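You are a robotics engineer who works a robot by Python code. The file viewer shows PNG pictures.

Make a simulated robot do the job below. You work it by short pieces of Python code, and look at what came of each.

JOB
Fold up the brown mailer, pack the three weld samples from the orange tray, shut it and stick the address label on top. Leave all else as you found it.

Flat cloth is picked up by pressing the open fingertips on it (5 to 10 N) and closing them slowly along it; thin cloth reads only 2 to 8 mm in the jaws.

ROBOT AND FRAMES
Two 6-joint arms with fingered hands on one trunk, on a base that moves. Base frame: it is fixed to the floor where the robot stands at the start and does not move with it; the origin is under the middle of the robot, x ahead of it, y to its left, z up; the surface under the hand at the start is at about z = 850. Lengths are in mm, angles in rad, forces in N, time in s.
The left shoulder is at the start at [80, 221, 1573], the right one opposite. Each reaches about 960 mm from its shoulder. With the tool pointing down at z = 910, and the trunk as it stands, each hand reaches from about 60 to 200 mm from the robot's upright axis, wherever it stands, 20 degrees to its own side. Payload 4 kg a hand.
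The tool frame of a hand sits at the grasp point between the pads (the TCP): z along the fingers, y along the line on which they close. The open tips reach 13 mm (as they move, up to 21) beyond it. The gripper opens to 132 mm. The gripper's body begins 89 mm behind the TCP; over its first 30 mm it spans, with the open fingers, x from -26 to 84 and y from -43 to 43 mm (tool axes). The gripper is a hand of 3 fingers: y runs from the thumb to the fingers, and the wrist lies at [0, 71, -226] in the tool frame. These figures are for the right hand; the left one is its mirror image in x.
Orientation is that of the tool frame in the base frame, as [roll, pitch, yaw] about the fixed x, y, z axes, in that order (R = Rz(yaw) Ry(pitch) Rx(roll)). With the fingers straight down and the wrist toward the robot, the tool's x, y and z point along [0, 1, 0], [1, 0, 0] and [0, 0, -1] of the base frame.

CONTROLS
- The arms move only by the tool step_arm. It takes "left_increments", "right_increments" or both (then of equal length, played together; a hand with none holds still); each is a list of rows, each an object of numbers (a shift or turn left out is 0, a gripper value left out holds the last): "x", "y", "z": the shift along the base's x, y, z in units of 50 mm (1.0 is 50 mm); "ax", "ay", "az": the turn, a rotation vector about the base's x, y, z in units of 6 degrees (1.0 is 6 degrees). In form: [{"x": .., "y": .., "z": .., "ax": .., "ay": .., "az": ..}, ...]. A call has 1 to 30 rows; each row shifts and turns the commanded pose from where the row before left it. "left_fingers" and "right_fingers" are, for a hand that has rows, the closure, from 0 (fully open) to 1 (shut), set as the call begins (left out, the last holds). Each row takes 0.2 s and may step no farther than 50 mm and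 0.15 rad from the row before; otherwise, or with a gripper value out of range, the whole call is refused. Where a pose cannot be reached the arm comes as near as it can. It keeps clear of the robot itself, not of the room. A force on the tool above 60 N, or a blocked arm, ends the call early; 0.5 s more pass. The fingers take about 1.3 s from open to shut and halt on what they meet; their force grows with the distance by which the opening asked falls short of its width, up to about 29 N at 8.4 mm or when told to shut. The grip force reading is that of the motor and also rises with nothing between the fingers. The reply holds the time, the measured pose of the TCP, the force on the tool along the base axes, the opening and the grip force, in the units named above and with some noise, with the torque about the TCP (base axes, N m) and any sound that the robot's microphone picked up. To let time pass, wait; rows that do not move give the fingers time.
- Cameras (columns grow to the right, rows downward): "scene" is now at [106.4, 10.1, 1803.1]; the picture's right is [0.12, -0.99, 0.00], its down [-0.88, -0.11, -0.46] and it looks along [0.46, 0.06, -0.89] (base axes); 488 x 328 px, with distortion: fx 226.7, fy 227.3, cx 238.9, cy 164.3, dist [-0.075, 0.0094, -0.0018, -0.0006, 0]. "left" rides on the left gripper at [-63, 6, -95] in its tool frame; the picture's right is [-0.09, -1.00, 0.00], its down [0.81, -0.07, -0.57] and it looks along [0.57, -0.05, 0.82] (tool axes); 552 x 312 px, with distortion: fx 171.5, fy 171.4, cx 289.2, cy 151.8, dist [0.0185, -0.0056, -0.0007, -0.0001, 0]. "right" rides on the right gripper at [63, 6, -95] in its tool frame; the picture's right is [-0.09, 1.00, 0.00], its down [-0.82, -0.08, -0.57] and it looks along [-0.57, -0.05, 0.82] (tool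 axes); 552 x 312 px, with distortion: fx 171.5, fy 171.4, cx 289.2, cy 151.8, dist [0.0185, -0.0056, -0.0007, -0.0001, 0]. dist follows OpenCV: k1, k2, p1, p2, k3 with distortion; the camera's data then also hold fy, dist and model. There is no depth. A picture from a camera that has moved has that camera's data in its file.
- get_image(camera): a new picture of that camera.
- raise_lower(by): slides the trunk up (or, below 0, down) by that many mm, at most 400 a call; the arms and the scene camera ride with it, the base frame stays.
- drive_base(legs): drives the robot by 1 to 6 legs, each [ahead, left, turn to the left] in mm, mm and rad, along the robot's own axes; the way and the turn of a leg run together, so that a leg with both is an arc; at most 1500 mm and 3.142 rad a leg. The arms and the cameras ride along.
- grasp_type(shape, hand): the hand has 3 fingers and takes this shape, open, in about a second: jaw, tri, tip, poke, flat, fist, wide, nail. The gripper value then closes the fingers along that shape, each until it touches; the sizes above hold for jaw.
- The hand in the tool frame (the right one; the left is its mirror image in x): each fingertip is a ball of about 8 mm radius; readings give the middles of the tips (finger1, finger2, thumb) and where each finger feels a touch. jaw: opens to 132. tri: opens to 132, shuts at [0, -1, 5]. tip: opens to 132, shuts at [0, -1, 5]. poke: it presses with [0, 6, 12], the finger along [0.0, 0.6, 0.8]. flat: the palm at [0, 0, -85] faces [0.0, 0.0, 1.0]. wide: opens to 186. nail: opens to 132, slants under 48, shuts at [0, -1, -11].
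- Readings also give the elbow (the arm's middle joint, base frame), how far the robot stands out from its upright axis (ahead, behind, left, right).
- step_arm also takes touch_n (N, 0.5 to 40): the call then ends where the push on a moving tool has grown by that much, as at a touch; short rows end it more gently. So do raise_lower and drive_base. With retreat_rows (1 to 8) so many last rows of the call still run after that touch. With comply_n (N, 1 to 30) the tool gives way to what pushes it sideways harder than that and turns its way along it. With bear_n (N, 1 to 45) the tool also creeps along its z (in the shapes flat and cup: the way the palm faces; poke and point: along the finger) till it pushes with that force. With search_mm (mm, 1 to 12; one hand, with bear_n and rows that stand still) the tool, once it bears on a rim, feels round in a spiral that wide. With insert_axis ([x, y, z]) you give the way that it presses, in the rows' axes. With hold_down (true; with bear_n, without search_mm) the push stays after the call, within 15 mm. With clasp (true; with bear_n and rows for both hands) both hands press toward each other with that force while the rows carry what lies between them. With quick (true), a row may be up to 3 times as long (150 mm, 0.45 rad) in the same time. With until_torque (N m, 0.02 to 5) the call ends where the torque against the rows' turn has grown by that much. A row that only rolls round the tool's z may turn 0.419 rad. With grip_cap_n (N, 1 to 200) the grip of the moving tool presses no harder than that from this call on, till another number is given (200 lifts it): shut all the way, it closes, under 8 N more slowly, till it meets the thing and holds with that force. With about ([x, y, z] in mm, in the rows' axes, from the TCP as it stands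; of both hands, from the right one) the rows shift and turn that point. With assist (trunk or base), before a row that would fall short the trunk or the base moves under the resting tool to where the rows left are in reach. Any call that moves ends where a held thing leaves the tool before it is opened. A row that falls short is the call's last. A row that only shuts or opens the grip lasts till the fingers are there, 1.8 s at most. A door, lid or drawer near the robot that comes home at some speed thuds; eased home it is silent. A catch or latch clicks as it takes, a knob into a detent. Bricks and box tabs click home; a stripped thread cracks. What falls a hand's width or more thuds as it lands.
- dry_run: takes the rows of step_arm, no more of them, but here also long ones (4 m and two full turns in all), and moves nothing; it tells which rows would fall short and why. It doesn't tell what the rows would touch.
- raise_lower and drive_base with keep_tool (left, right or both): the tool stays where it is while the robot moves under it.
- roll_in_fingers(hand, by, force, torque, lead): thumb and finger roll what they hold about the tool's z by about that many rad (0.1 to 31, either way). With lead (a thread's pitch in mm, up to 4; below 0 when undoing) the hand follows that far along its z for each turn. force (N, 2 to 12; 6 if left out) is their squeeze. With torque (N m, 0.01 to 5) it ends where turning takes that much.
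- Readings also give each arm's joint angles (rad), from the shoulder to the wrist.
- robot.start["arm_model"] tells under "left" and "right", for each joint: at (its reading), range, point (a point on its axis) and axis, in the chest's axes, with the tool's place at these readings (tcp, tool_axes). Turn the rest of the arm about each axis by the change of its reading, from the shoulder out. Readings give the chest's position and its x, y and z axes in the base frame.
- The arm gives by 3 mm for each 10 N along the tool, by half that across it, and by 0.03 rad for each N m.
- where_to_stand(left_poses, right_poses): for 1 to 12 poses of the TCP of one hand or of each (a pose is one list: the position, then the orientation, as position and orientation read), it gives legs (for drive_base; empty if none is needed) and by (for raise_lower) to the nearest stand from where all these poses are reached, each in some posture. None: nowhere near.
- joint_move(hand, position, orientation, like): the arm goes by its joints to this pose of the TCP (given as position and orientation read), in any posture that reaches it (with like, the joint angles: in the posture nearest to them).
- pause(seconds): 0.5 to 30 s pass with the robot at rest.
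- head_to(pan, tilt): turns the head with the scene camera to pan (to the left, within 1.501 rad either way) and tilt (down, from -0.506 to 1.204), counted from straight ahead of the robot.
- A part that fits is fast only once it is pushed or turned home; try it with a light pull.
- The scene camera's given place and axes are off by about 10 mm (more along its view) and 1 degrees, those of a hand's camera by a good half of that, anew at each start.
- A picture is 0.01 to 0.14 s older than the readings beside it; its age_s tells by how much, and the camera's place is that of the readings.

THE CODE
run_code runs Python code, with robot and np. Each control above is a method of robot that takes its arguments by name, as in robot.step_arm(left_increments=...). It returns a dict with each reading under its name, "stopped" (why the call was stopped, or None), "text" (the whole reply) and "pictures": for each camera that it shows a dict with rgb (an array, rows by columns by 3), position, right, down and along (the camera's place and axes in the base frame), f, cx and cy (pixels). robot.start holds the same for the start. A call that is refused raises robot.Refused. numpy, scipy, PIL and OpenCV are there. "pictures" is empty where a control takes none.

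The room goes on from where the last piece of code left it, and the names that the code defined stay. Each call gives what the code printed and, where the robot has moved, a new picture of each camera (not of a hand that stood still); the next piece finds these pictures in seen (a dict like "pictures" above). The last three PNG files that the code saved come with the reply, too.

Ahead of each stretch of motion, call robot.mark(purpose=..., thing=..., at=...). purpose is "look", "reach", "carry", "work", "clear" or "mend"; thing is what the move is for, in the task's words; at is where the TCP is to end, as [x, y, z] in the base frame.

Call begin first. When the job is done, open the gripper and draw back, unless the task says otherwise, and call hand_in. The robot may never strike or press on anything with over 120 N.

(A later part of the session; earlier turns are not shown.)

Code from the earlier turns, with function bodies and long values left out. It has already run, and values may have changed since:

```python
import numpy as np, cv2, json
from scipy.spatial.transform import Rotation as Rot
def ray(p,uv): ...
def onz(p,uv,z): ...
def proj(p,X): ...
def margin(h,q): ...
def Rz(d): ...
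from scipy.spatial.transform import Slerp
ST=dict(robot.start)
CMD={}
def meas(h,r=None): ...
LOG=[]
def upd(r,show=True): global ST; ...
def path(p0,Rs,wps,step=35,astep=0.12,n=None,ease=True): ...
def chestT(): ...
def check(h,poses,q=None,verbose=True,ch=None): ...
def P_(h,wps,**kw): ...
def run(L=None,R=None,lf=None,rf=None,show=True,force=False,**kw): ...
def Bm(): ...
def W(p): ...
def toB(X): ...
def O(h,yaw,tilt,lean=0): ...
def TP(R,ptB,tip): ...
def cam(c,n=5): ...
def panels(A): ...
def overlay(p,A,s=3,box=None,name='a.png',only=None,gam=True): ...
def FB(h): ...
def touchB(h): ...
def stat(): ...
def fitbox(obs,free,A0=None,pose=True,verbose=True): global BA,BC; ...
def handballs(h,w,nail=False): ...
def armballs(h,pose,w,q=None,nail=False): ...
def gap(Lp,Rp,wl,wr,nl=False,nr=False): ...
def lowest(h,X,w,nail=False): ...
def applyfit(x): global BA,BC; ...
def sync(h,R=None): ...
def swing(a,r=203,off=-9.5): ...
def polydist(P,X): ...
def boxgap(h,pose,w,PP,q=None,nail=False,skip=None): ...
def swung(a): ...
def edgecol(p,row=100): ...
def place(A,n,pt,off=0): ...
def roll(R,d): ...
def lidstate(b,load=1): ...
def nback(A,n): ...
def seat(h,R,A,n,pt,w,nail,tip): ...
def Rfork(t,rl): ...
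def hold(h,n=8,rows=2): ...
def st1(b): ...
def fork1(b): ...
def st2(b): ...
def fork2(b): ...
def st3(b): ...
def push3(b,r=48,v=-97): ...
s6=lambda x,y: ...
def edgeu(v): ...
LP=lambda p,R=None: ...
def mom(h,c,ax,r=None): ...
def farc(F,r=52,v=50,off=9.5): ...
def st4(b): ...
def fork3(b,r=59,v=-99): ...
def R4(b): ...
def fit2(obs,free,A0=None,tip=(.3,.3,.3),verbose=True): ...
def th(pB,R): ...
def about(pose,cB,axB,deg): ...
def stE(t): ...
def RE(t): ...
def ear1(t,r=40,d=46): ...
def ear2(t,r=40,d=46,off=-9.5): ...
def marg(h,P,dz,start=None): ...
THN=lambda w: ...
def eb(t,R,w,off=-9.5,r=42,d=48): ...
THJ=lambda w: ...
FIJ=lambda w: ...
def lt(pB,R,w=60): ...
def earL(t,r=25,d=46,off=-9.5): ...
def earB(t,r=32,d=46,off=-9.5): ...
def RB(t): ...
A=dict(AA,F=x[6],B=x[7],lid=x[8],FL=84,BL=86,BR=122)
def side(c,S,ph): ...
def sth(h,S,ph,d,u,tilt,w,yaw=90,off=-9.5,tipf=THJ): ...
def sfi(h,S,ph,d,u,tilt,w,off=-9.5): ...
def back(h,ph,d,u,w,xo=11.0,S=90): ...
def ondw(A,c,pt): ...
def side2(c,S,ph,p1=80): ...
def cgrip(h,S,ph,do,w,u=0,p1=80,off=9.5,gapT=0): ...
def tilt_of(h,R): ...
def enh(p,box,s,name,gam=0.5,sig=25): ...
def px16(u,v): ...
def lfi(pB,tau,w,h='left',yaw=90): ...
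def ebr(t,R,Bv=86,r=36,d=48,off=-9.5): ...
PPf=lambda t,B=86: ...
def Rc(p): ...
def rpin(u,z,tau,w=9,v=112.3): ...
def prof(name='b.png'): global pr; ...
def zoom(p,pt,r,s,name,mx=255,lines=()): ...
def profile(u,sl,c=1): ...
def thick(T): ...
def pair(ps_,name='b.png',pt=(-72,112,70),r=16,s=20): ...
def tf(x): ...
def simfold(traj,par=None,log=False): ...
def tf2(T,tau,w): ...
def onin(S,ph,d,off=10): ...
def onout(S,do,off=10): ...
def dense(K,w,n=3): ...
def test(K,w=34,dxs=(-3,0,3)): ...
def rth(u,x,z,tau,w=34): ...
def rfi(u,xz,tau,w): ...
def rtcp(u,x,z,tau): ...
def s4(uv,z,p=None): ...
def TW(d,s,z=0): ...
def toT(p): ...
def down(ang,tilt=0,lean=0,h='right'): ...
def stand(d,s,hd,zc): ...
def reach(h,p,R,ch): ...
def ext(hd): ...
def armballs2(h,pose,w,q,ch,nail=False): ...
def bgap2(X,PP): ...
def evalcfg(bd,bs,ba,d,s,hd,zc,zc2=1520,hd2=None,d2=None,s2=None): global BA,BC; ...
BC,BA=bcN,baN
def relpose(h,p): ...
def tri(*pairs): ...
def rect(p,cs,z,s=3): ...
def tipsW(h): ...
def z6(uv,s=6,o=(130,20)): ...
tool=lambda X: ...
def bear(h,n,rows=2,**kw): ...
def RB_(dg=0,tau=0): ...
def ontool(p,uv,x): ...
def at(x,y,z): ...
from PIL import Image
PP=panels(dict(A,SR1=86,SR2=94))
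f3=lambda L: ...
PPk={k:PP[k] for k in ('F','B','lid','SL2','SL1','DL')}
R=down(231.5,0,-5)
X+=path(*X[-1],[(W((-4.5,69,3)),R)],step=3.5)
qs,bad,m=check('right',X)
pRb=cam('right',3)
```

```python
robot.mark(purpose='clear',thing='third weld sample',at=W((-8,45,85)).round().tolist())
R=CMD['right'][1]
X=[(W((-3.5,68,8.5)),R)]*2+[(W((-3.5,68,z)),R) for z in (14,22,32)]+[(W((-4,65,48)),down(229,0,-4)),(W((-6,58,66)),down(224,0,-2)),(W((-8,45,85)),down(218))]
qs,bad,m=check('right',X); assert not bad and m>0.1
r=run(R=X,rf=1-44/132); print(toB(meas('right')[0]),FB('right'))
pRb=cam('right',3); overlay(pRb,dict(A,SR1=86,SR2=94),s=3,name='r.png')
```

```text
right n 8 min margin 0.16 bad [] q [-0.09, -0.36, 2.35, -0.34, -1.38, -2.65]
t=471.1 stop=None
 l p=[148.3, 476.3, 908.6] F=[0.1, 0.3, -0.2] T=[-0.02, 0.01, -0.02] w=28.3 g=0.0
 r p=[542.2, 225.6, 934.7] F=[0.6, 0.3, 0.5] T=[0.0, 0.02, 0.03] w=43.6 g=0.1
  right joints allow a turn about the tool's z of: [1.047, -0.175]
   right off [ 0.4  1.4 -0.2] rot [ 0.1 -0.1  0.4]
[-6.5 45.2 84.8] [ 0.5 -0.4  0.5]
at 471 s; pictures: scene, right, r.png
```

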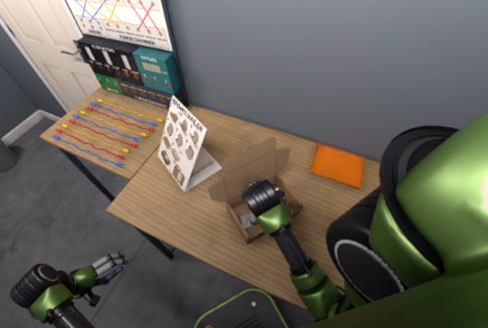

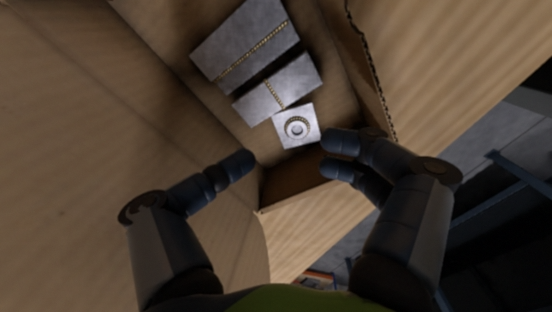

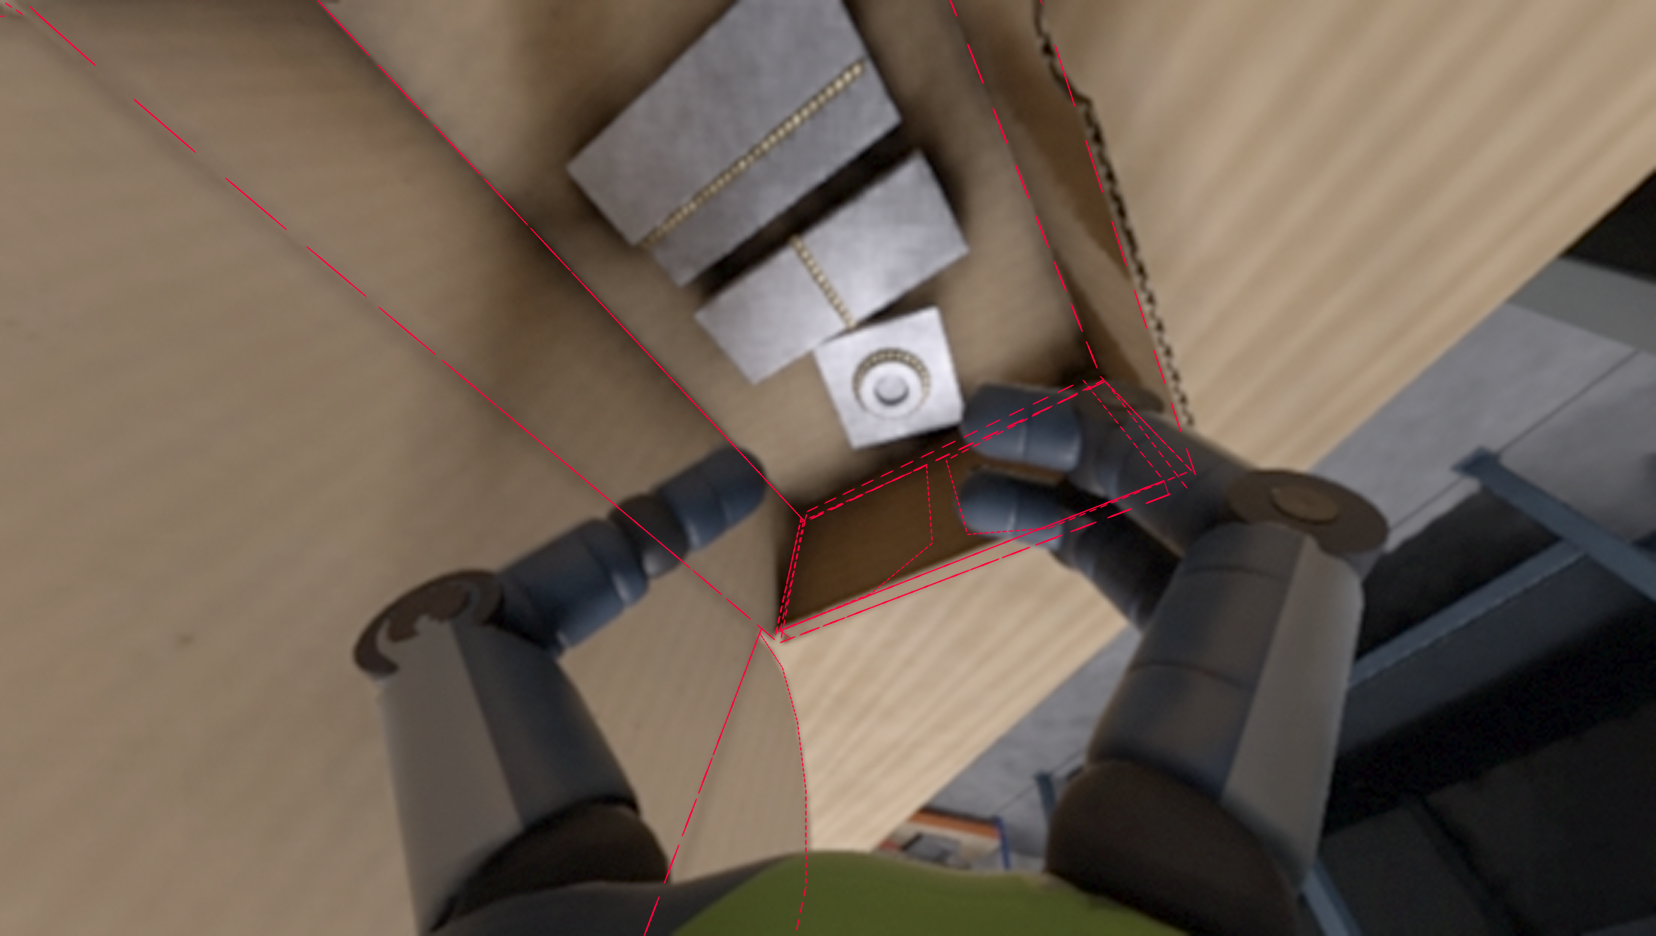

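```python
sd=lambda a: np.sin(np.radians(a)); cd=lambda a: np.cos(np.radians(a))
HG=np.array([75.5,0,69.])
def dn_(al): return np.array([-cd(al),0,sd(al)]),np.array([-sd(al),0,-cd(al)])
def paddle(h,beta=45,psi=20,sl=27):
    s=1 if h=='left' else -1
    f=np.array([cd(beta)*cd(psi),-s*cd(beta)*sd(psi),-sd(beta)]); N=np.array([-sd(psi),-s*cd(psi),0])
    z=f*cd(sl)+N*sd(sl); y=N*cd(sl)-f*sd(sl); x=np.cross(y,z)
    return Bm()@np.c_[x,y,z]
def uptip(h,w=8): return np.array([-12 if h=='right' else 12,w/2+8,5.])
def padpose(h,al,phi,ell=100,beta=45,psi=20,over=15,comp=0,out=0,w=8):
    s=1 if h=='left' else -1; d,n=dn_(al); ev=np.array([0,s,0.]); cr=HG+ell*d+104.5*ev
    t=cd(phi)*ev+sd(phi)*n; on=sd(phi)*ev-cd(phi)*n
    if phi<=90-psi: c=cr+59*t+over*np.array([cd(psi),-s*sd(psi),0])+9.5*np.array([sd(psi),s*cd(psi),0])
    else: c=cr+(59-over)*t+9.5*on
    c=c+(out-comp)*ev; R=paddle(h,beta,psi)
    return (W(c)-R@uptip(h,w),R)
def tuckpose(al,tau,s_,v=-35,yaw=10,tilt=45,w=30,off=0):
    d,n=dn_(al); t=cd(tau)*d+sd(tau)*n; m=-sd(tau)*d+cd(tau)*n
    c=HG+146*d+s_*t-(9.5+off)*m+[0,v,0]; R=O('right',yaw,tilt)
    return (TP(R,c,FIJ(w)),R)
def lidpose(al,ell=65,v=75,off=0,yaw=75,tilt=35,lean=0,w=30):
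    d,n=dn_(al); c=HG+ell*d-(11+off)*n+[0,v,0]; R=O('left',yaw,tilt,lean)
    return (TP(R,c,THJ(w)),R)
c0,C0=chestT(); print('robot in B',toB(c0).round())
for dz in (100,150,200):
  for turn in (0,-20):
    ch=(c0+[0,0,dz],Rz(turn)@C0); out=[]
    for h in ('left','right'):
        out.append([round(float(reach(h,*padpose(h,al,phi),ch)[1]),2) for al,phi in ((102,0),(92,100),(68,100),(44,100))])
    out.append([round(float(reach('right',*tuckpose(al,tau,s_),ch)[1]),2) for al,tau,s_ in ((28,0,55),(28,55,50),(21,104,41))])
    out.append([round(float(reach('left',*lidpose(al),ch)[1]),2) for al in (50,28,0)])
    print(dz,turn,out)
print(ST['trunk travel left (down, up)'])
```

```text
robot in B [-370.  289.  569.]
100 0 [[0.7, 0.68, 0.68, 0.7], [0.22, 0.19, 0.07, -9.0], [0.17, 0.31, 0.46], [0.12, 0.15, 0.22]]
100 -20 [[0.52, 0.52, 0.56, 0.6], [0.32, 0.35, 0.24, 0.12], [0.25, 0.38, 0.5], [0.05, 0.09, 0.17]]
150 0 [[0.85, 0.8, 0.77, 0.7], [0.12, 0.1, -9.0, -9.0], [0.32, 0.47, 0.58], [0.26, 0.29, 0.37]]
150 -20 [[0.66, 0.66, 0.68, 0.69], [0.22, 0.25, 0.14, 0.01], [0.39, 0.53, 0.64], [0.19, 0.23, 0.31]]
200 0 [[1.01, 0.87, 0.77, 0.7], [0.01, -9.0, -9.0, -9.0], [0.47, 0.55, 0.63], [0.41, 0.45, 0.54]]
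200 -20 [[0.82, 0.82, 0.78, 0.79], [0.09, 0.15, 0.02, -9.0], [0.54, 0.67, 0.76], [0.34, 0.38, 0.46]]
[-672.0, 168.0]
at 471 s; pictures: none, as the robot has not moved
```

```python
ch=(c0+[0,0,100],C0); q,m=reach('right',*padpose('right',92,100),ch); print(np.round(q,2),np.round(margin('right',q),2))
for dz in (70,100,130):
  for turn in (0,-20,-35):
    for beta,psi in ((45,20),(55,20),(55,12),(62,15)):
        ch=(c0+[0,0,dz],Rz(turn)@C0); out=[]
        for h in ('left','right'):
            out.append([round(float(reach(h,*padpose(h,al,phi,beta=beta,psi=psi),ch)[1]),2) for al,phi in ((102,0),(92,100),(44,100))])
        print(dz,turn,beta,psi,out)
```

```text
[ 0.9 -0.1  1.9  0.7 -1.3 -2.8] [0.9 1.  0.7 2.2 0.7 0.2]
70 0 45 20 [[0.63, 0.61, 0.65], [0.28, 0.25, 0.0]]
70 0 55 20 [[0.57, 0.44, 0.52], [0.36, 0.34, 0.12]]
70 0 55 12 [[0.49, 0.35, 0.41], [0.49, 0.46, 0.23]]
70 0 62 15 [[0.39, 0.27, 0.37], [0.48, 0.46, 0.27]]
70 -20 45 20 [[0.43, 0.44, 0.54], [0.37, 0.4, 0.18]]
70 -20 55 20 [[0.43, 0.39, 0.44], [0.46, 0.48, 0.31]]
70 -20 55 12 [[0.43, 0.28, 0.32], [0.6, 0.62, 0.44]]
70 -20 62 15 [[0.36, 0.22, 0.3], [0.58, 0.51, 0.46]]
70 -35 45 20 [[0.31, 0.32, 0.46], [0.38, 0.45, 0.26]]
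70 -35 55 20 [[0.29, 0.29, 0.41], [0.47, 0.53, 0.38]]
70 -35 55 12 [[0.3, 0.26, 0.27], [0.63, 0.68, 0.53]]
70 -35 62 15 [[0.3, 0.21, 0.28], [0.61, 0.57, 0.54]]
100 0 45 20 [[0.7, 0.68, 0.7], [0.22, 0.19, -9.0]]
100 0 55 20 [[0.65, 0.52, 0.59], [0.32, 0.3, 0.07]]
100 0 55 12 [[0.57, 0.42, 0.48], [0.45, 0.42, 0.18]]
100 0 62 15 [[0.47, 0.35, 0.44], [0.45, 0.44, 0.23]]
100 -20 45 20 [[0.52, 0.52, 0.6], [0.32, 0.35, 0.12]]
100 -20 55 20 [[0.5, 0.46, 0.52], [0.42, 0.45, 0.26]]
100 -20 55 12 [[0.5, 0.35, 0.39], [0.57, 0.59, 0.41]]
100 -20 62 15 [[0.44, 0.3, 0.38], [0.56, 0.59, 0.44]]
100 -35 45 20 [[0.4, 0.41, 0.51], [0.33, 0.4, 0.2]]
100 -35 55 20 [[0.37, 0.37, 0.48], [0.44, 0.5, 0.35]]
100 -35 55 12 [[0.37, 0.33, 0.34], [0.6, 0.65, 0.5]]
100 -35 62 15 [[0.37, 0.29, 0.35], [0.59, 0.64, 0.52]]
130 0 45 20 [[0.79, 0.75, 0.7], [0.17, 0.14, -9.0]]
130 0 55 20 [[0.73, 0.59, 0.67], [0.28, 0.26, 0.02]]
130 0 55 12 [[0.64, 0.49, 0.55], [0.42, 0.39, 0.14]]
130 0 62 15 [[0.55, 0.43, 0.52], [0.43, 0.41, 0.2]]
130 -20 45 20 [[0.6, 0.6, 0.66], [0.26, 0.29, 0.05]]
130 -20 55 20 [[0.58, 0.54, 0.59], [0.38, 0.41, 0.22]]
130 -20 55 12 [[0.58, 0.42, 0.46], [0.54, 0.56, 0.37]]
130 -20 62 15 [[0.53, 0.37, 0.45], [0.54, 0.57, 0.41]]
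130 -35 45 20 [[0.49, 0.49, 0.57], [0.26, 0.35, 0.14]]
130 -35 55 20 [[0.46, 0.45, 0.54], [0.4, 0.47, 0.3]]
130 -35 55 12 [[0.46, 0.4, 0.41], [0.57, 0.63, 0.47]]
130 -35 62 15 [[0.45, 0.37, 0.43], [0.57, 0.62, 0.49]]
at 471 s; pictures: none, as the robot has not moved
```

```python
for dz in (0,60,110):
  for turn in (0,-20,-40):
    ch=(c0+[0,0,dz],Rz(turn)@C0); out=[]
    for tilt in (45,60,75,90):
        out.append((tilt,round(float(reach('right',np.array([635,-210,928.]),down(0,tilt),ch)[1]),2),round(float(reach('right',W((-62,0,82)),down(BA,tilt),ch)[1]),2)))
    print(dz,turn,out)
```

```text
0 0 [(45, -9.0, 0.11), (60, -9.0, 0.16), (75, -9.0, 0.28), (90, -9.0, 0.33)]
0 -20 [(45, 0.17, 0.17), (60, 0.21, 0.24), (75, 0.08, 0.34), (90, -9.0, 0.44)]
0 -40 [(45, 0.21, 0.12), (60, 0.23, 0.39), (75, 0.33, 0.45), (90, 0.39, 0.59)]
60 0 [(45, -9.0, 0.28), (60, -9.0, 0.34), (75, -9.0, 0.35), (90, -9.0, 0.4)]
60 -20 [(45, 0.34, 0.36), (60, 0.33, 0.42), (75, 0.08, 0.5), (90, -9.0, 0.5)]
60 -40 [(45, 0.38, 0.3), (60, 0.41, 0.56), (75, 0.46, 0.64), (90, 0.46, 0.69)]
110 0 [(45, -9.0, 0.43), (60, -9.0, 0.43), (75, -9.0, 0.41), (90, -9.0, 0.47)]
110 -20 [(45, 0.49, 0.5), (60, 0.33, 0.58), (75, 0.08, 0.55), (90, -9.0, 0.57)]
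110 -40 [(45, 0.53, 0.45), (60, 0.56, 0.71), (75, 0.51, 0.75), (90, 0.53, 0.75)]
at 471 s; pictures: none, as the robot has not moved
```

```python
pS=cam('scene',4)
cb=toB(onz(pS,f3([[555,572],[472,468],[664,505]]),851)); print(cb.round())
# top corners: on the vertical planes through the base corners (side direction)
for px,c in (((618,390),cb[0]),((518,288),cb[1])):
    o=toB(pS['position']); v=ray(pS,f3([px]))[0]@Bm(); e=cb[1]-cb[0]; t=((c-o)@e)/(v@e); print((o+t*v).round())
c0,C0=chestT(); b0=np.array([*ST['robot x, y, heading'][:2],0.])
for turn in (0,-10,-20,-30):
    for h in ('left','right'):
        p,R=meas(h); p2=b0+Rz(turn)@(p-b0)+[0,0,110]; X=toB(armballs(h,(p2,Rz(turn)@R),44,None,False)[:,:3])
        print(turn,h,toB(p2).round(),'ext',X.min(0).round(),X.max(0).round(),min(boxgap(h,(p2,Rz(turn)@R),44,PP,None,h=='right').values()))
ch=(b0+Rz(-30)@(c0-b0)+[0,0,110],Rz(-30)@C0)
for yaw,tilt,lean in ((75,35,0),(55,45,0),(75,45,0),(90,45,0),(60,35,-15),(75,45,-15),(45,40,0)):
    print(yaw,tilt,lean,[round(float(reach('left',*lidpose(al,yaw=yaw,tilt=tilt,lean=lean),ch)[1]),2) for al in (50,28,0)])
```

```text
[[238. 223.   1.]
 [473. 266.   1.]
 [262.  42.   1.]]
[265.  79. 253.]
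[500. 114. 256.]
0 left [ 56. 508. 169.] ext [-28. 483. 142.] [ 74. 625. 337.] 314
0 right [ -7.  45. 195.] ext [-56. -11. 190.] [ 37.  76. 395.] 43
-10 left [ 88. 431. 169.] ext [ 14. 407. 142.] [102. 552. 337.] 235
-10 right [-54. -14. 195.] ext [-99. -63. 190.] [-15.  23. 395.] 96
-20 left [105. 349. 169.] ext [ 45. 326. 142.] [122. 471. 337.] 154
-20 right [-112.  -64.  195.] ext [-164. -105.  190.] [-78. -23. 395.] 131
-30 left [108. 266. 169.] ext [ 62. 241. 142.] [138. 384. 337.] 70
-30 right [-177. -103.  195.] ext [-236. -144.  190.] [-150.  -57.  395.] 154
75 35 0 [0.06, 0.1, 0.19]
55 45 0 [0.26, 0.31, 0.4]
75 45 0 [0.25, 0.3, 0.39]
90 45 0 [0.24, 0.29, 0.38]
60 35 -15 [0.04, 0.08, 0.16]
75 45 -15 [0.3, 0.34, 0.42]
45 40 0 [0.15, 0.2, 0.28]
at 471 s; pictures: none, as the robot has not moved
```

```python
robot.mark(purpose='reach',thing='dust flaps of the mailer',at=W((95,-200,165)).round().tolist())
r=upd(robot.raise_lower(by=110))
r=upd(robot.drive_base(legs=[[0,0,float(np.radians(-30))]]))
r=upd(robot.head_to(pan=-0.25,tilt=1.0),False)
r=upd(robot.grasp_type(shape='jaw',hand='right'))
for h in ('left','right'): CMD[h]=meas(h); print(h,toB(CMD[h][0]))
print(ST['robot x, y, heading'],ST['chest position'])
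pS=cam('scene',5); overlay(pS,dict(A,SR1=86,SR2=94),s=4,name='s.png')
pL=cam('left',4); overlay(pL,dict(A,SR1=86,SR2=94),s=3,name='l.png')
pR=cam('right',4); overlay(pR,dict(A,SR1=86,SR2=94),s=3,name='r.png')
```

```text
t=473.1 stop=None
 l p=[147.7, 476.7, 1017.1] F=[0.3, 0.3, -0.4] T=[0.0, 0.01, 0.06] w=28.3 g=0.0
 r p=[542.1, 226.7, 1042.5] F=[-0.2, 0.7, -0.1] T=[0.0, -0.02, -0.01] w=43.6 g=0.0
t=475.1 stop=None
 l p=[391.0, 422.2, 1018.0] F=[0.0, -0.4, -0.9] T=[0.0, -0.02, 0.02] w=28.3 g=0.0
 r p=[605.4, 6.8, 1043.7] F=[0.4, -0.6, -0.3] T=[0.02, 0.01, -0.01] w=43.6 g=0.1
t=477.2 stop=None
 l p=[391.0, 422.1, 1018.1] F=[-0.6, 1.0, 0.5] T=[0.02, -0.02, 0.0] w=28.3 g=0.0
 r p=[605.5, 6.8, 1043.7] F=[-0.1, -1.0, 0.2] T=[-0.02, 0.01, 0.01] w=130.5 g=0.0
left [108.6 264.8 168.2]
right [-178.7 -103.9  193.8]
[165.3, -2.7, 0.582] [168.0, -2.2, 1530.1]
at 477 s; pictures: scene, right, left, s.png, l.png, r.png
```

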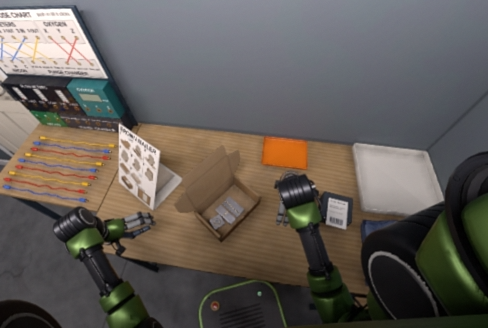

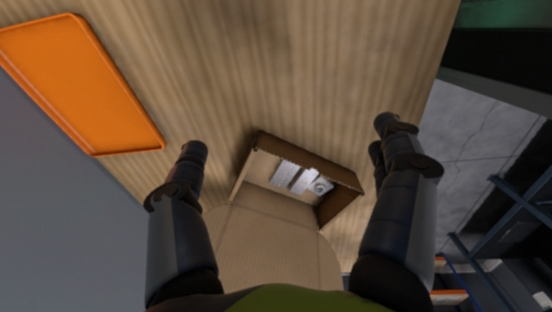

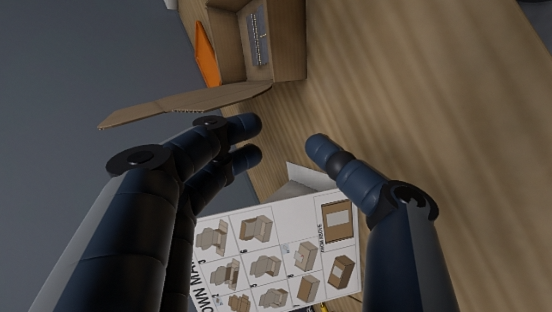

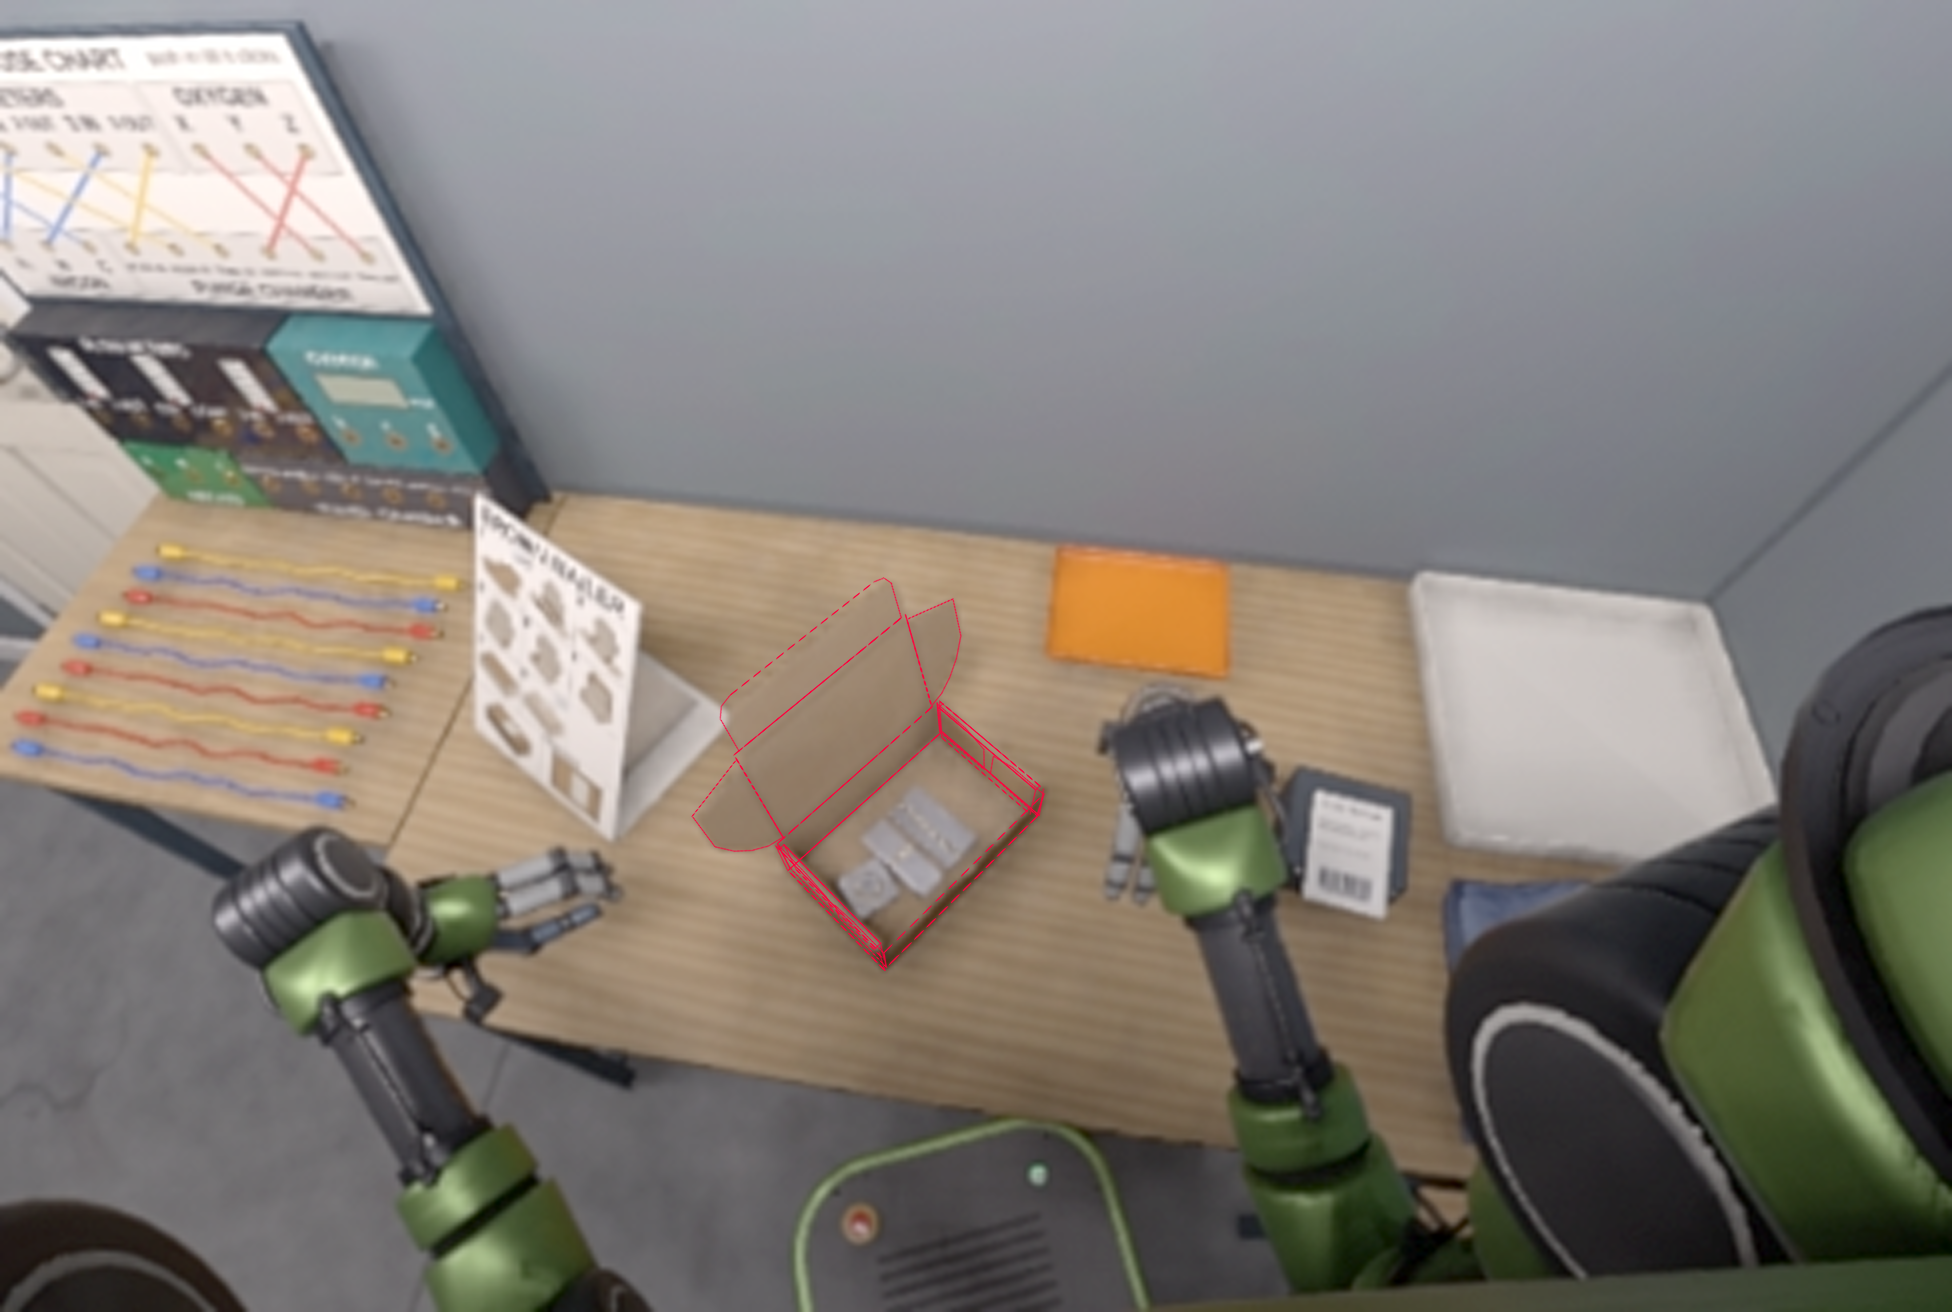

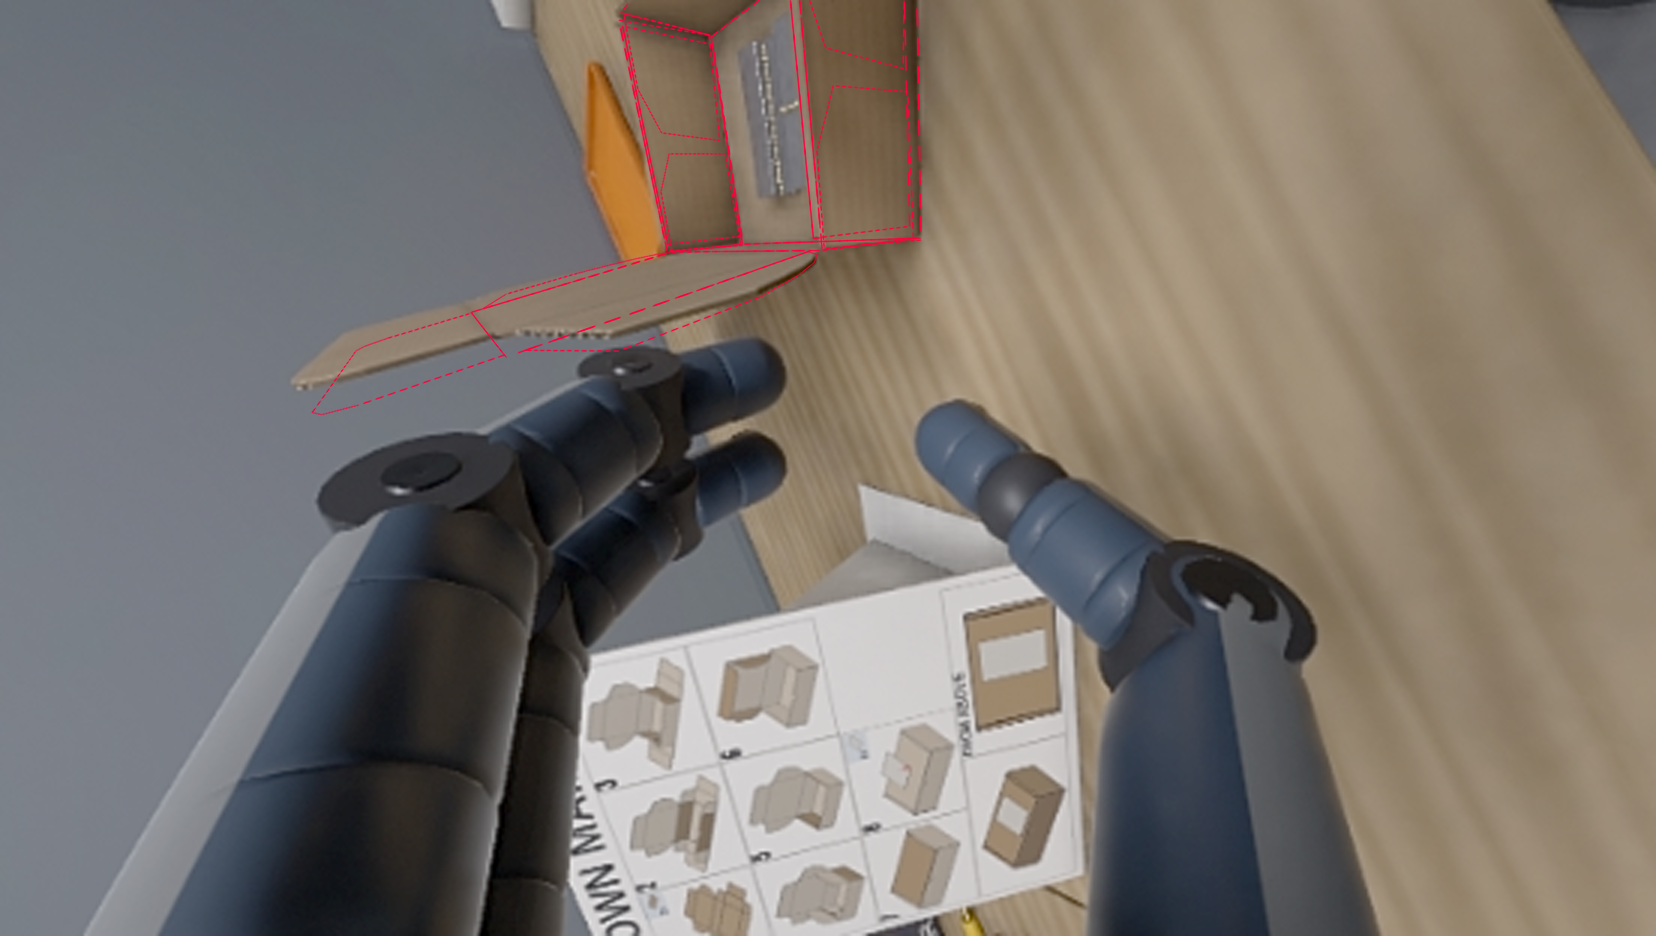

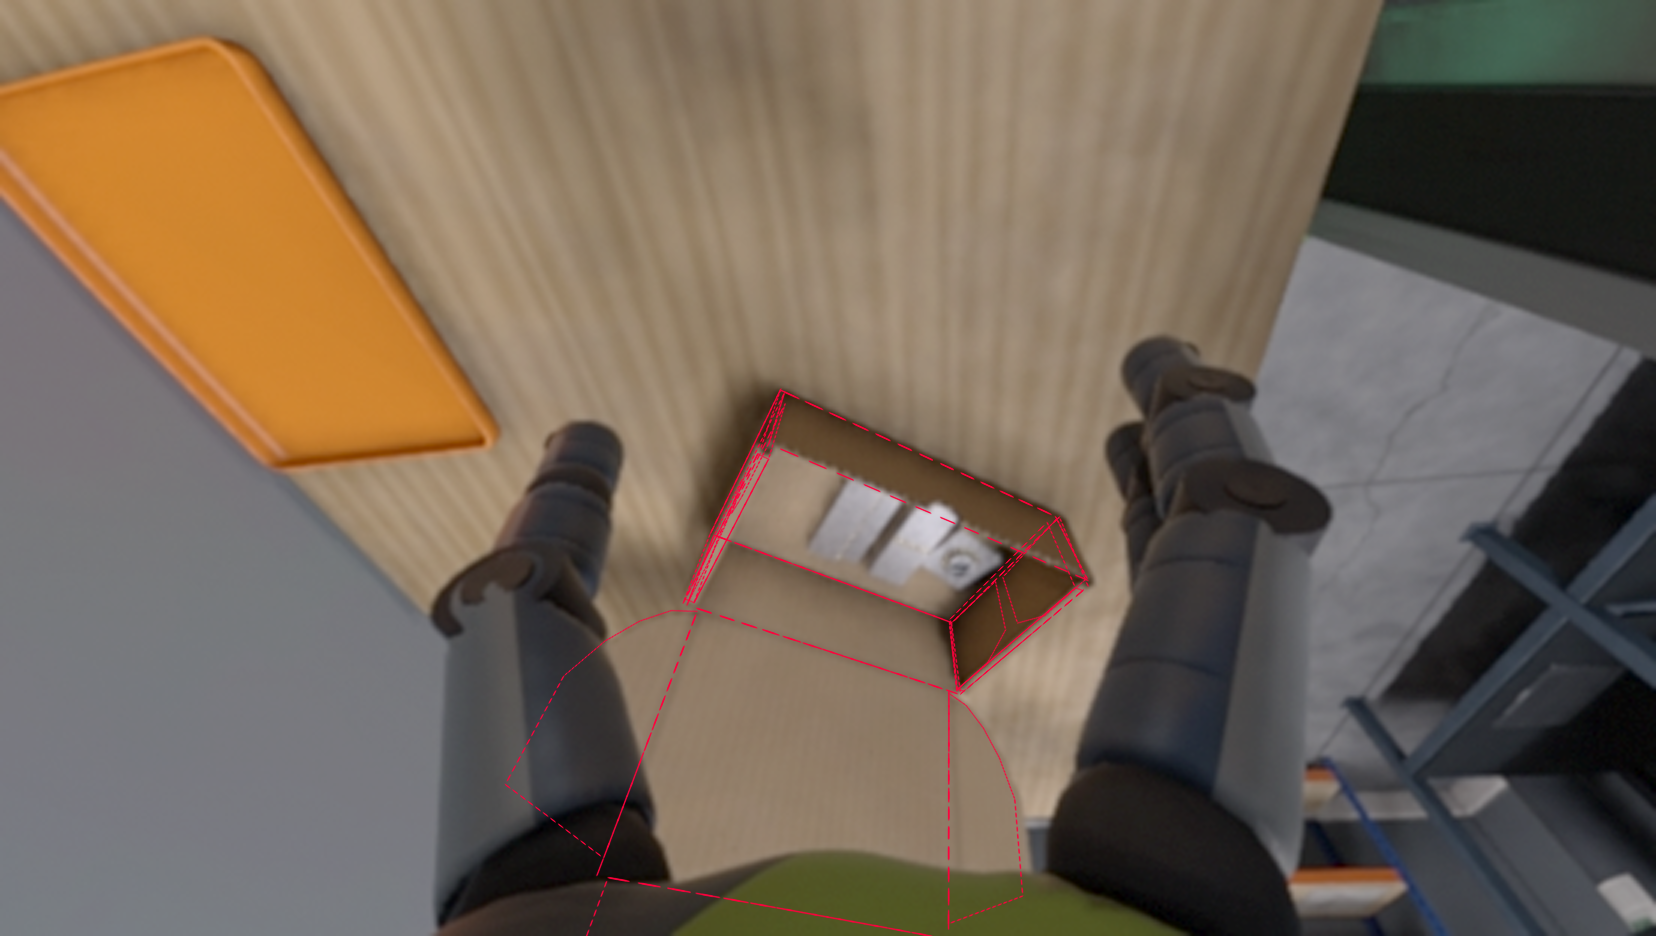

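```python
from scipy.optimize import least_squares
A.update(SR1=86,SR2=94)
def res(x):
    A2=dict(A,lid=x[0],DL=x[1],tuck=x[2]); P=panels(A2)
    pts=[P['DL'][5],P['DL'][4],P['lid'][2],P['tuck'][3],P['DL'][2]]
    obs=f3([[515,333],[608,335],[490,335],[297,385],[757,292]])
    return (proj(pL,[W(p) for p in pts])-obs).ravel()
s_=least_squares(res,[-6,0,0]); print(s_.x,s_.fun.round(1))
A.update(lid=s_.x[0],DL=s_.x[1],tuck=s_.x[2])
overlay(pL,A,s=5,box=(80,0,330,160),name='l.png')
im=pL['rgb'][185:312,180:370]; Image.fromarray(np.rot90(cv2.resize(im,None,fx=7,fy=7,interpolation=cv2.INTER_CUBIC),-1)).save('c.png')
print(np.round(panels(A)['lid'],1))
```

```text
[ -3.   -5.8 -12.2] [ 30.6  -2.1  49.9 -14.2  -2.8  -7.7   0.9  -1.   18.8  -9.2]
[[  75.8 -104.5   69. ]
 [  75.8  104.5   69. ]
 [  87.2  104.5  214.5]
 [  87.2 -104.5  214.5]]
at 477 s; pictures: l.png, c.png
```

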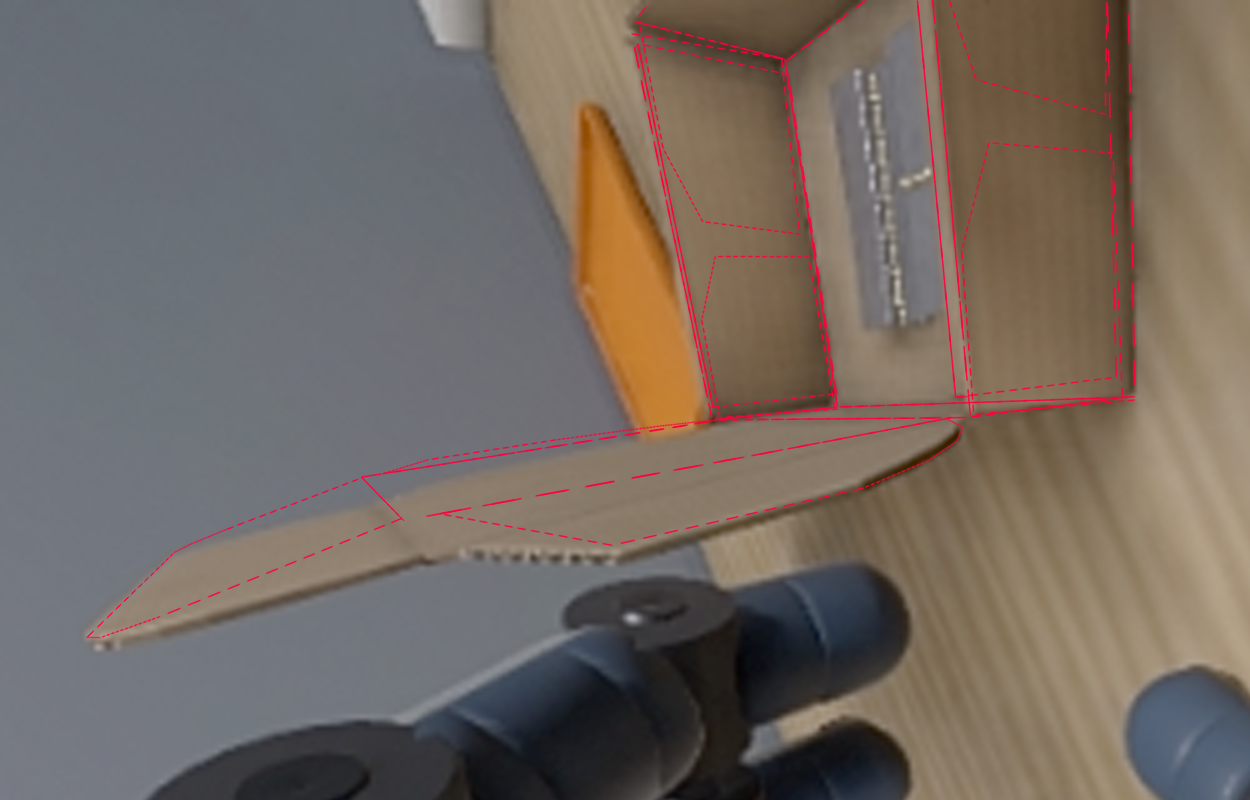

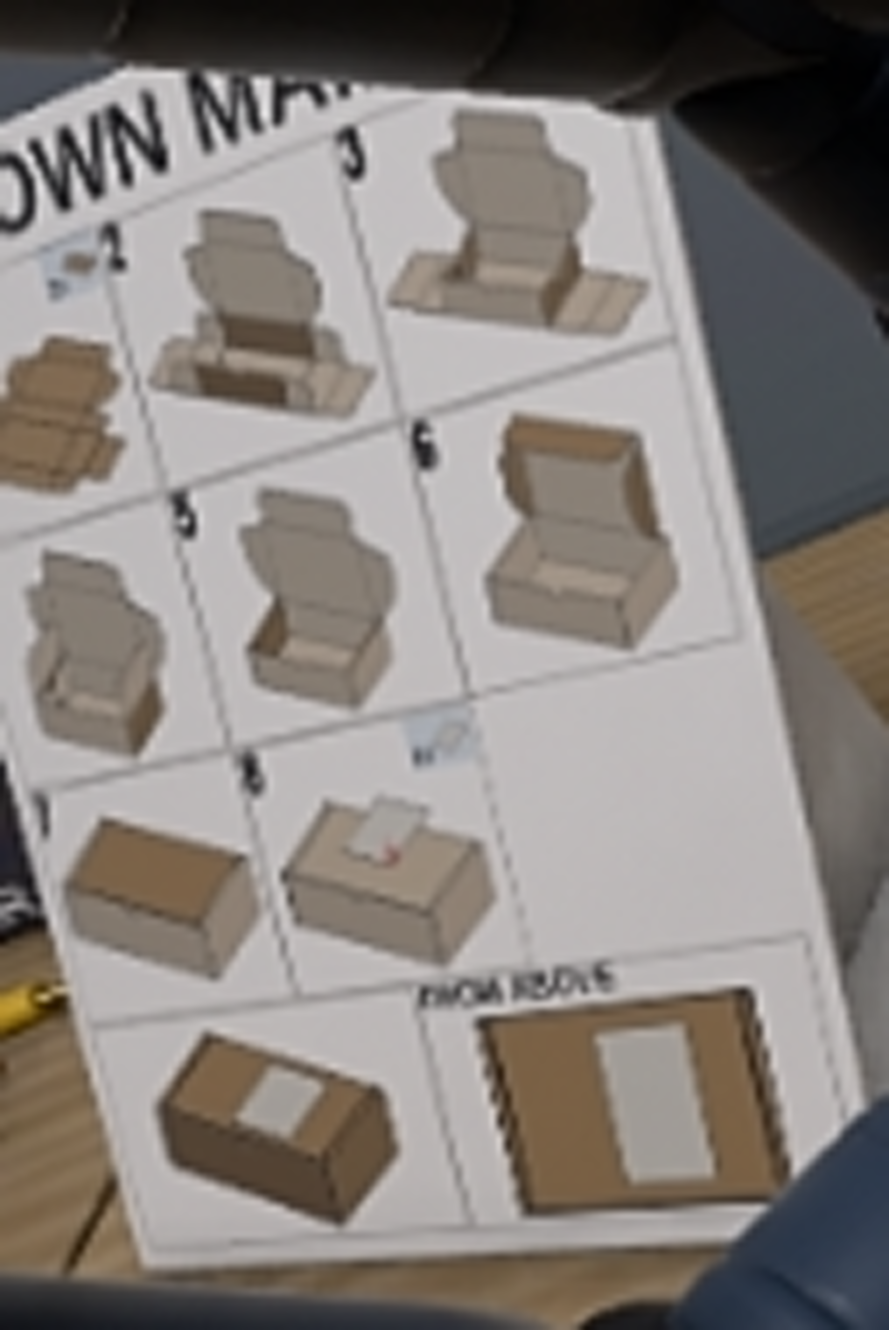

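```python
def res(x):
    A2=dict(A,lid=x[0],DL=x[1],tuck=x[2]); P=panels(A2)
    pts=[P['DL'][6],P['DL'][5],P['lid'][2],P['tuck'][3],P['DL'][4]]
    obs=f3([[515,333],[608,335],[490,335],[297,385],[757,292]])
    return (proj(pL,[W(p) for p in pts])-obs).ravel()
s_=least_squares(res,[-6,0,0]); print(s_.x,s_.fun.round(1))
A.update(lid=s_.x[0],DL=s_.x[1],tuck=s_.x[2])
overlay(pL,A,s=5,box=(80,0,330,160),name='l.png')
src=np.float32([[476,1020],[750,988],[793,1198],[524,1215]]); Hm=cv2.getPerspectiveTransform(src,np.float32([[-117,75],[117,75],[117,-75],[-117,-75]]))
print(cv2.perspectiveTransform(np.float32([[[597,1036],[683,1024],[716,1178],[627,1183]]]),Hm))
```

```text
[-6.5 -1.3 -0.4] [-0.3 -0.9  1.  -0.   1.2  0.2  0.1 -0.1  0.3 -0.5]
[[[-15.3  53.7]
  [ 57.9  55.5]
  [ 57.7 -56.6]
  [-18.5 -55.8]]]
at 477 s; pictures: l.png
```

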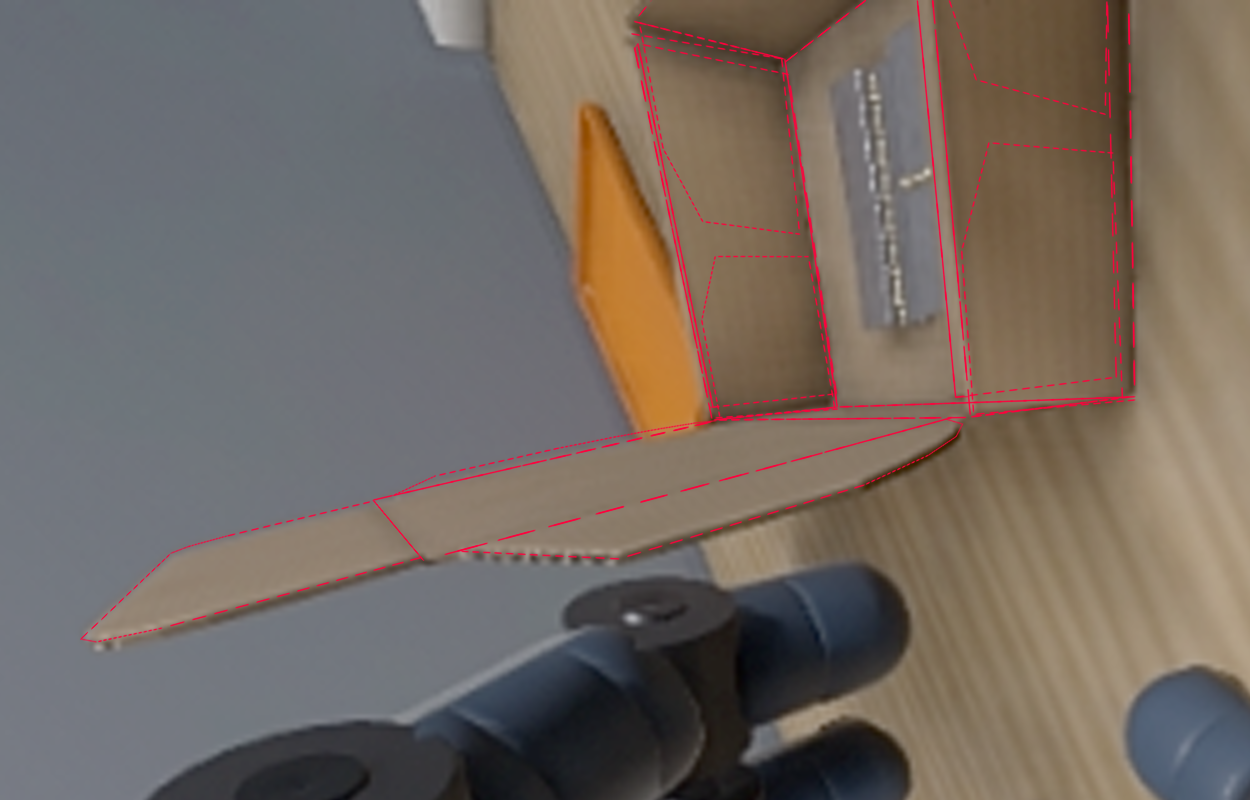

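```python
BE={'left':48,'right':48}; PS=18
def PD(h,al,phi,**k): return padpose(h,al,phi,beta=k.pop('beta',BE[h]),psi=k.pop('psi',PS),**k)
PP=panels(A)
XL=P_('left',[PD('left',98,0,out=14)],step=30,astep=0.1)
eR=PD('right',98,0,out=14)
Rm=Slerp([0,1],Rot.from_matrix([CMD['right'][1],eR[1]]))(0.6).as_matrix()
XR=P_('right',[(W((-30,-205,185)),Rm),(eR[0]+Bm()@np.array([-25,-14,3]),eR[1]),eR],step=35,astep=0.12)
print(len(XL),len(XR))
XL=P_('left',[PD('left',98,0,out=14)],n=len(XR))
for h,X,w0 in (('left',XL,28),('right',XR,130)):
    qs,bad,m=check(h,X)
    print([min(boxgap(h,x,max(8,w0-20*i),PP,q).values()) for i,(x,q) in enumerate(zip(X,qs))])
    S=[PD(h,al,phi) for al,phi in ((98,0),(93,15),(92,40),(92,70),(90,100),(70,100),(55,100),(44,100))]
    qs2,bad,m=check(h,S,q=qs[-1])
    for (al,phi),x,q in zip(((98,0),(93,15),(92,40),(92,70),(90,100),(70,100),(55,100),(44,100)),S,qs2):
        g_=boxgap(h,x,8,panels(dict(A,lid=180-A['B']-al,DL=phi,DR=phi)),q); c='L' if h=='left' else 'R'
        print('  ',al,phi,toB(x[0]).round(),{k:g_[k] for k in ('D'+c,'lid','tuck','S'+c+'1','F')},round(margin(h,q).min(),2))
```

```text
9 10
left n 10 min margin 0.20 bad [] q [-0.22, -0.44, 2.14, -0.56, -1.18, -0.94]
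[68, 68, 61, 55, 48, 41, 34, 27, 20, 12]
left n 8 min margin 0.40 bad [] q [-0.92, -0.4, 1.93, -0.76, -1.49, -0.28]
   98 0 [103. 183. 159.] {'DL': 0, 'lid': 57, 'tuck': 69, 'SL1': 94, 'F': 183} 0.44
   93 15 [ 79. 181. 161.] {'DL': 0, 'lid': 52, 'tuck': 68, 'SL1': 93, 'F': 167} 0.41
   92 40 [ 54. 169. 161.] {'DL': 0, 'lid': 45, 'tuck': 64, 'SL1': 87, 'F': 146} 0.4
   92 70 [ 37. 144. 162.] {'DL': 0, 'lid': 37, 'tuck': 58, 'SL1': 79, 'F': 127} 0.43
   90 100 [ 27. 121. 160.] {'DL': 1, 'lid': 36, 'tuck': 55, 'SL1': 75, 'F': 116} 0.47
   70 100 [ -5. 121. 139.] {'DL': 1, 'lid': 36, 'tuck': 49, 'SL1': 53, 'F': 79} 0.5
   55 100 [-23. 121. 116.] {'DL': 1, 'lid': 36, 'tuck': 40, 'SL1': 31, 'F': 50} 0.5
   44 100 [-32. 121.  97.] {'DL': 1, 'lid': 30, 'tuck': 31, 'SL1': 12, 'F': 31} 0.51
right n 10 min margin 0.27 bad [] q [0.16, 0.39, 1.25, 0.53, -1.07, -2.64]
[131, 129, 122, 115, 117, 103, 70, 43, 25, 13]
right n 8 min margin 0.24 bad [] q [0.25, -0.03, 1.61, 0.59, -1.07, -2.76]
   98 0 [ 103. -183.  159.] {'DR': 0, 'lid': 57, 'tuck': 69, 'SR1': 94, 'F': 183} 0.39
   93 15 [  79. -181.  161.] {'DR': 0, 'lid': 52, 'tuck': 68, 'SR1': 92, 'F': 167} 0.38
   92 40 [  54. -169.  161.] {'DR': 0, 'lid': 45, 'tuck': 64, 'SR1': 87, 'F': 146} 0.38
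   92 70 [  37. -144.  162.] {'DR': 0, 'lid': 37, 'tuck': 58, 'SR1': 79, 'F': 127} 0.41
   90 100 [  27. -121.  160.] {'DR': 1, 'lid': 36, 'tuck': 55, 'SR1': 75, 'F': 116} 0.44
   70 100 [  -5. -121.  139.] {'DR': 1, 'lid': 36, 'tuck': 49, 'SR1': 53, 'F': 79} 0.36
   55 100 [ -23. -121.  116.] {'DR': 1, 'lid': 36, 'tuck': 40, 'SR1': 31, 'F': 50} 0.29
   44 100 [ -32. -121.   97.] {'DR': 1, 'lid': 30, 'tuck': 31, 'SR1': 12, 'F': 31} 0.24
at 477 s; pictures: none, as the robot has not moved
```

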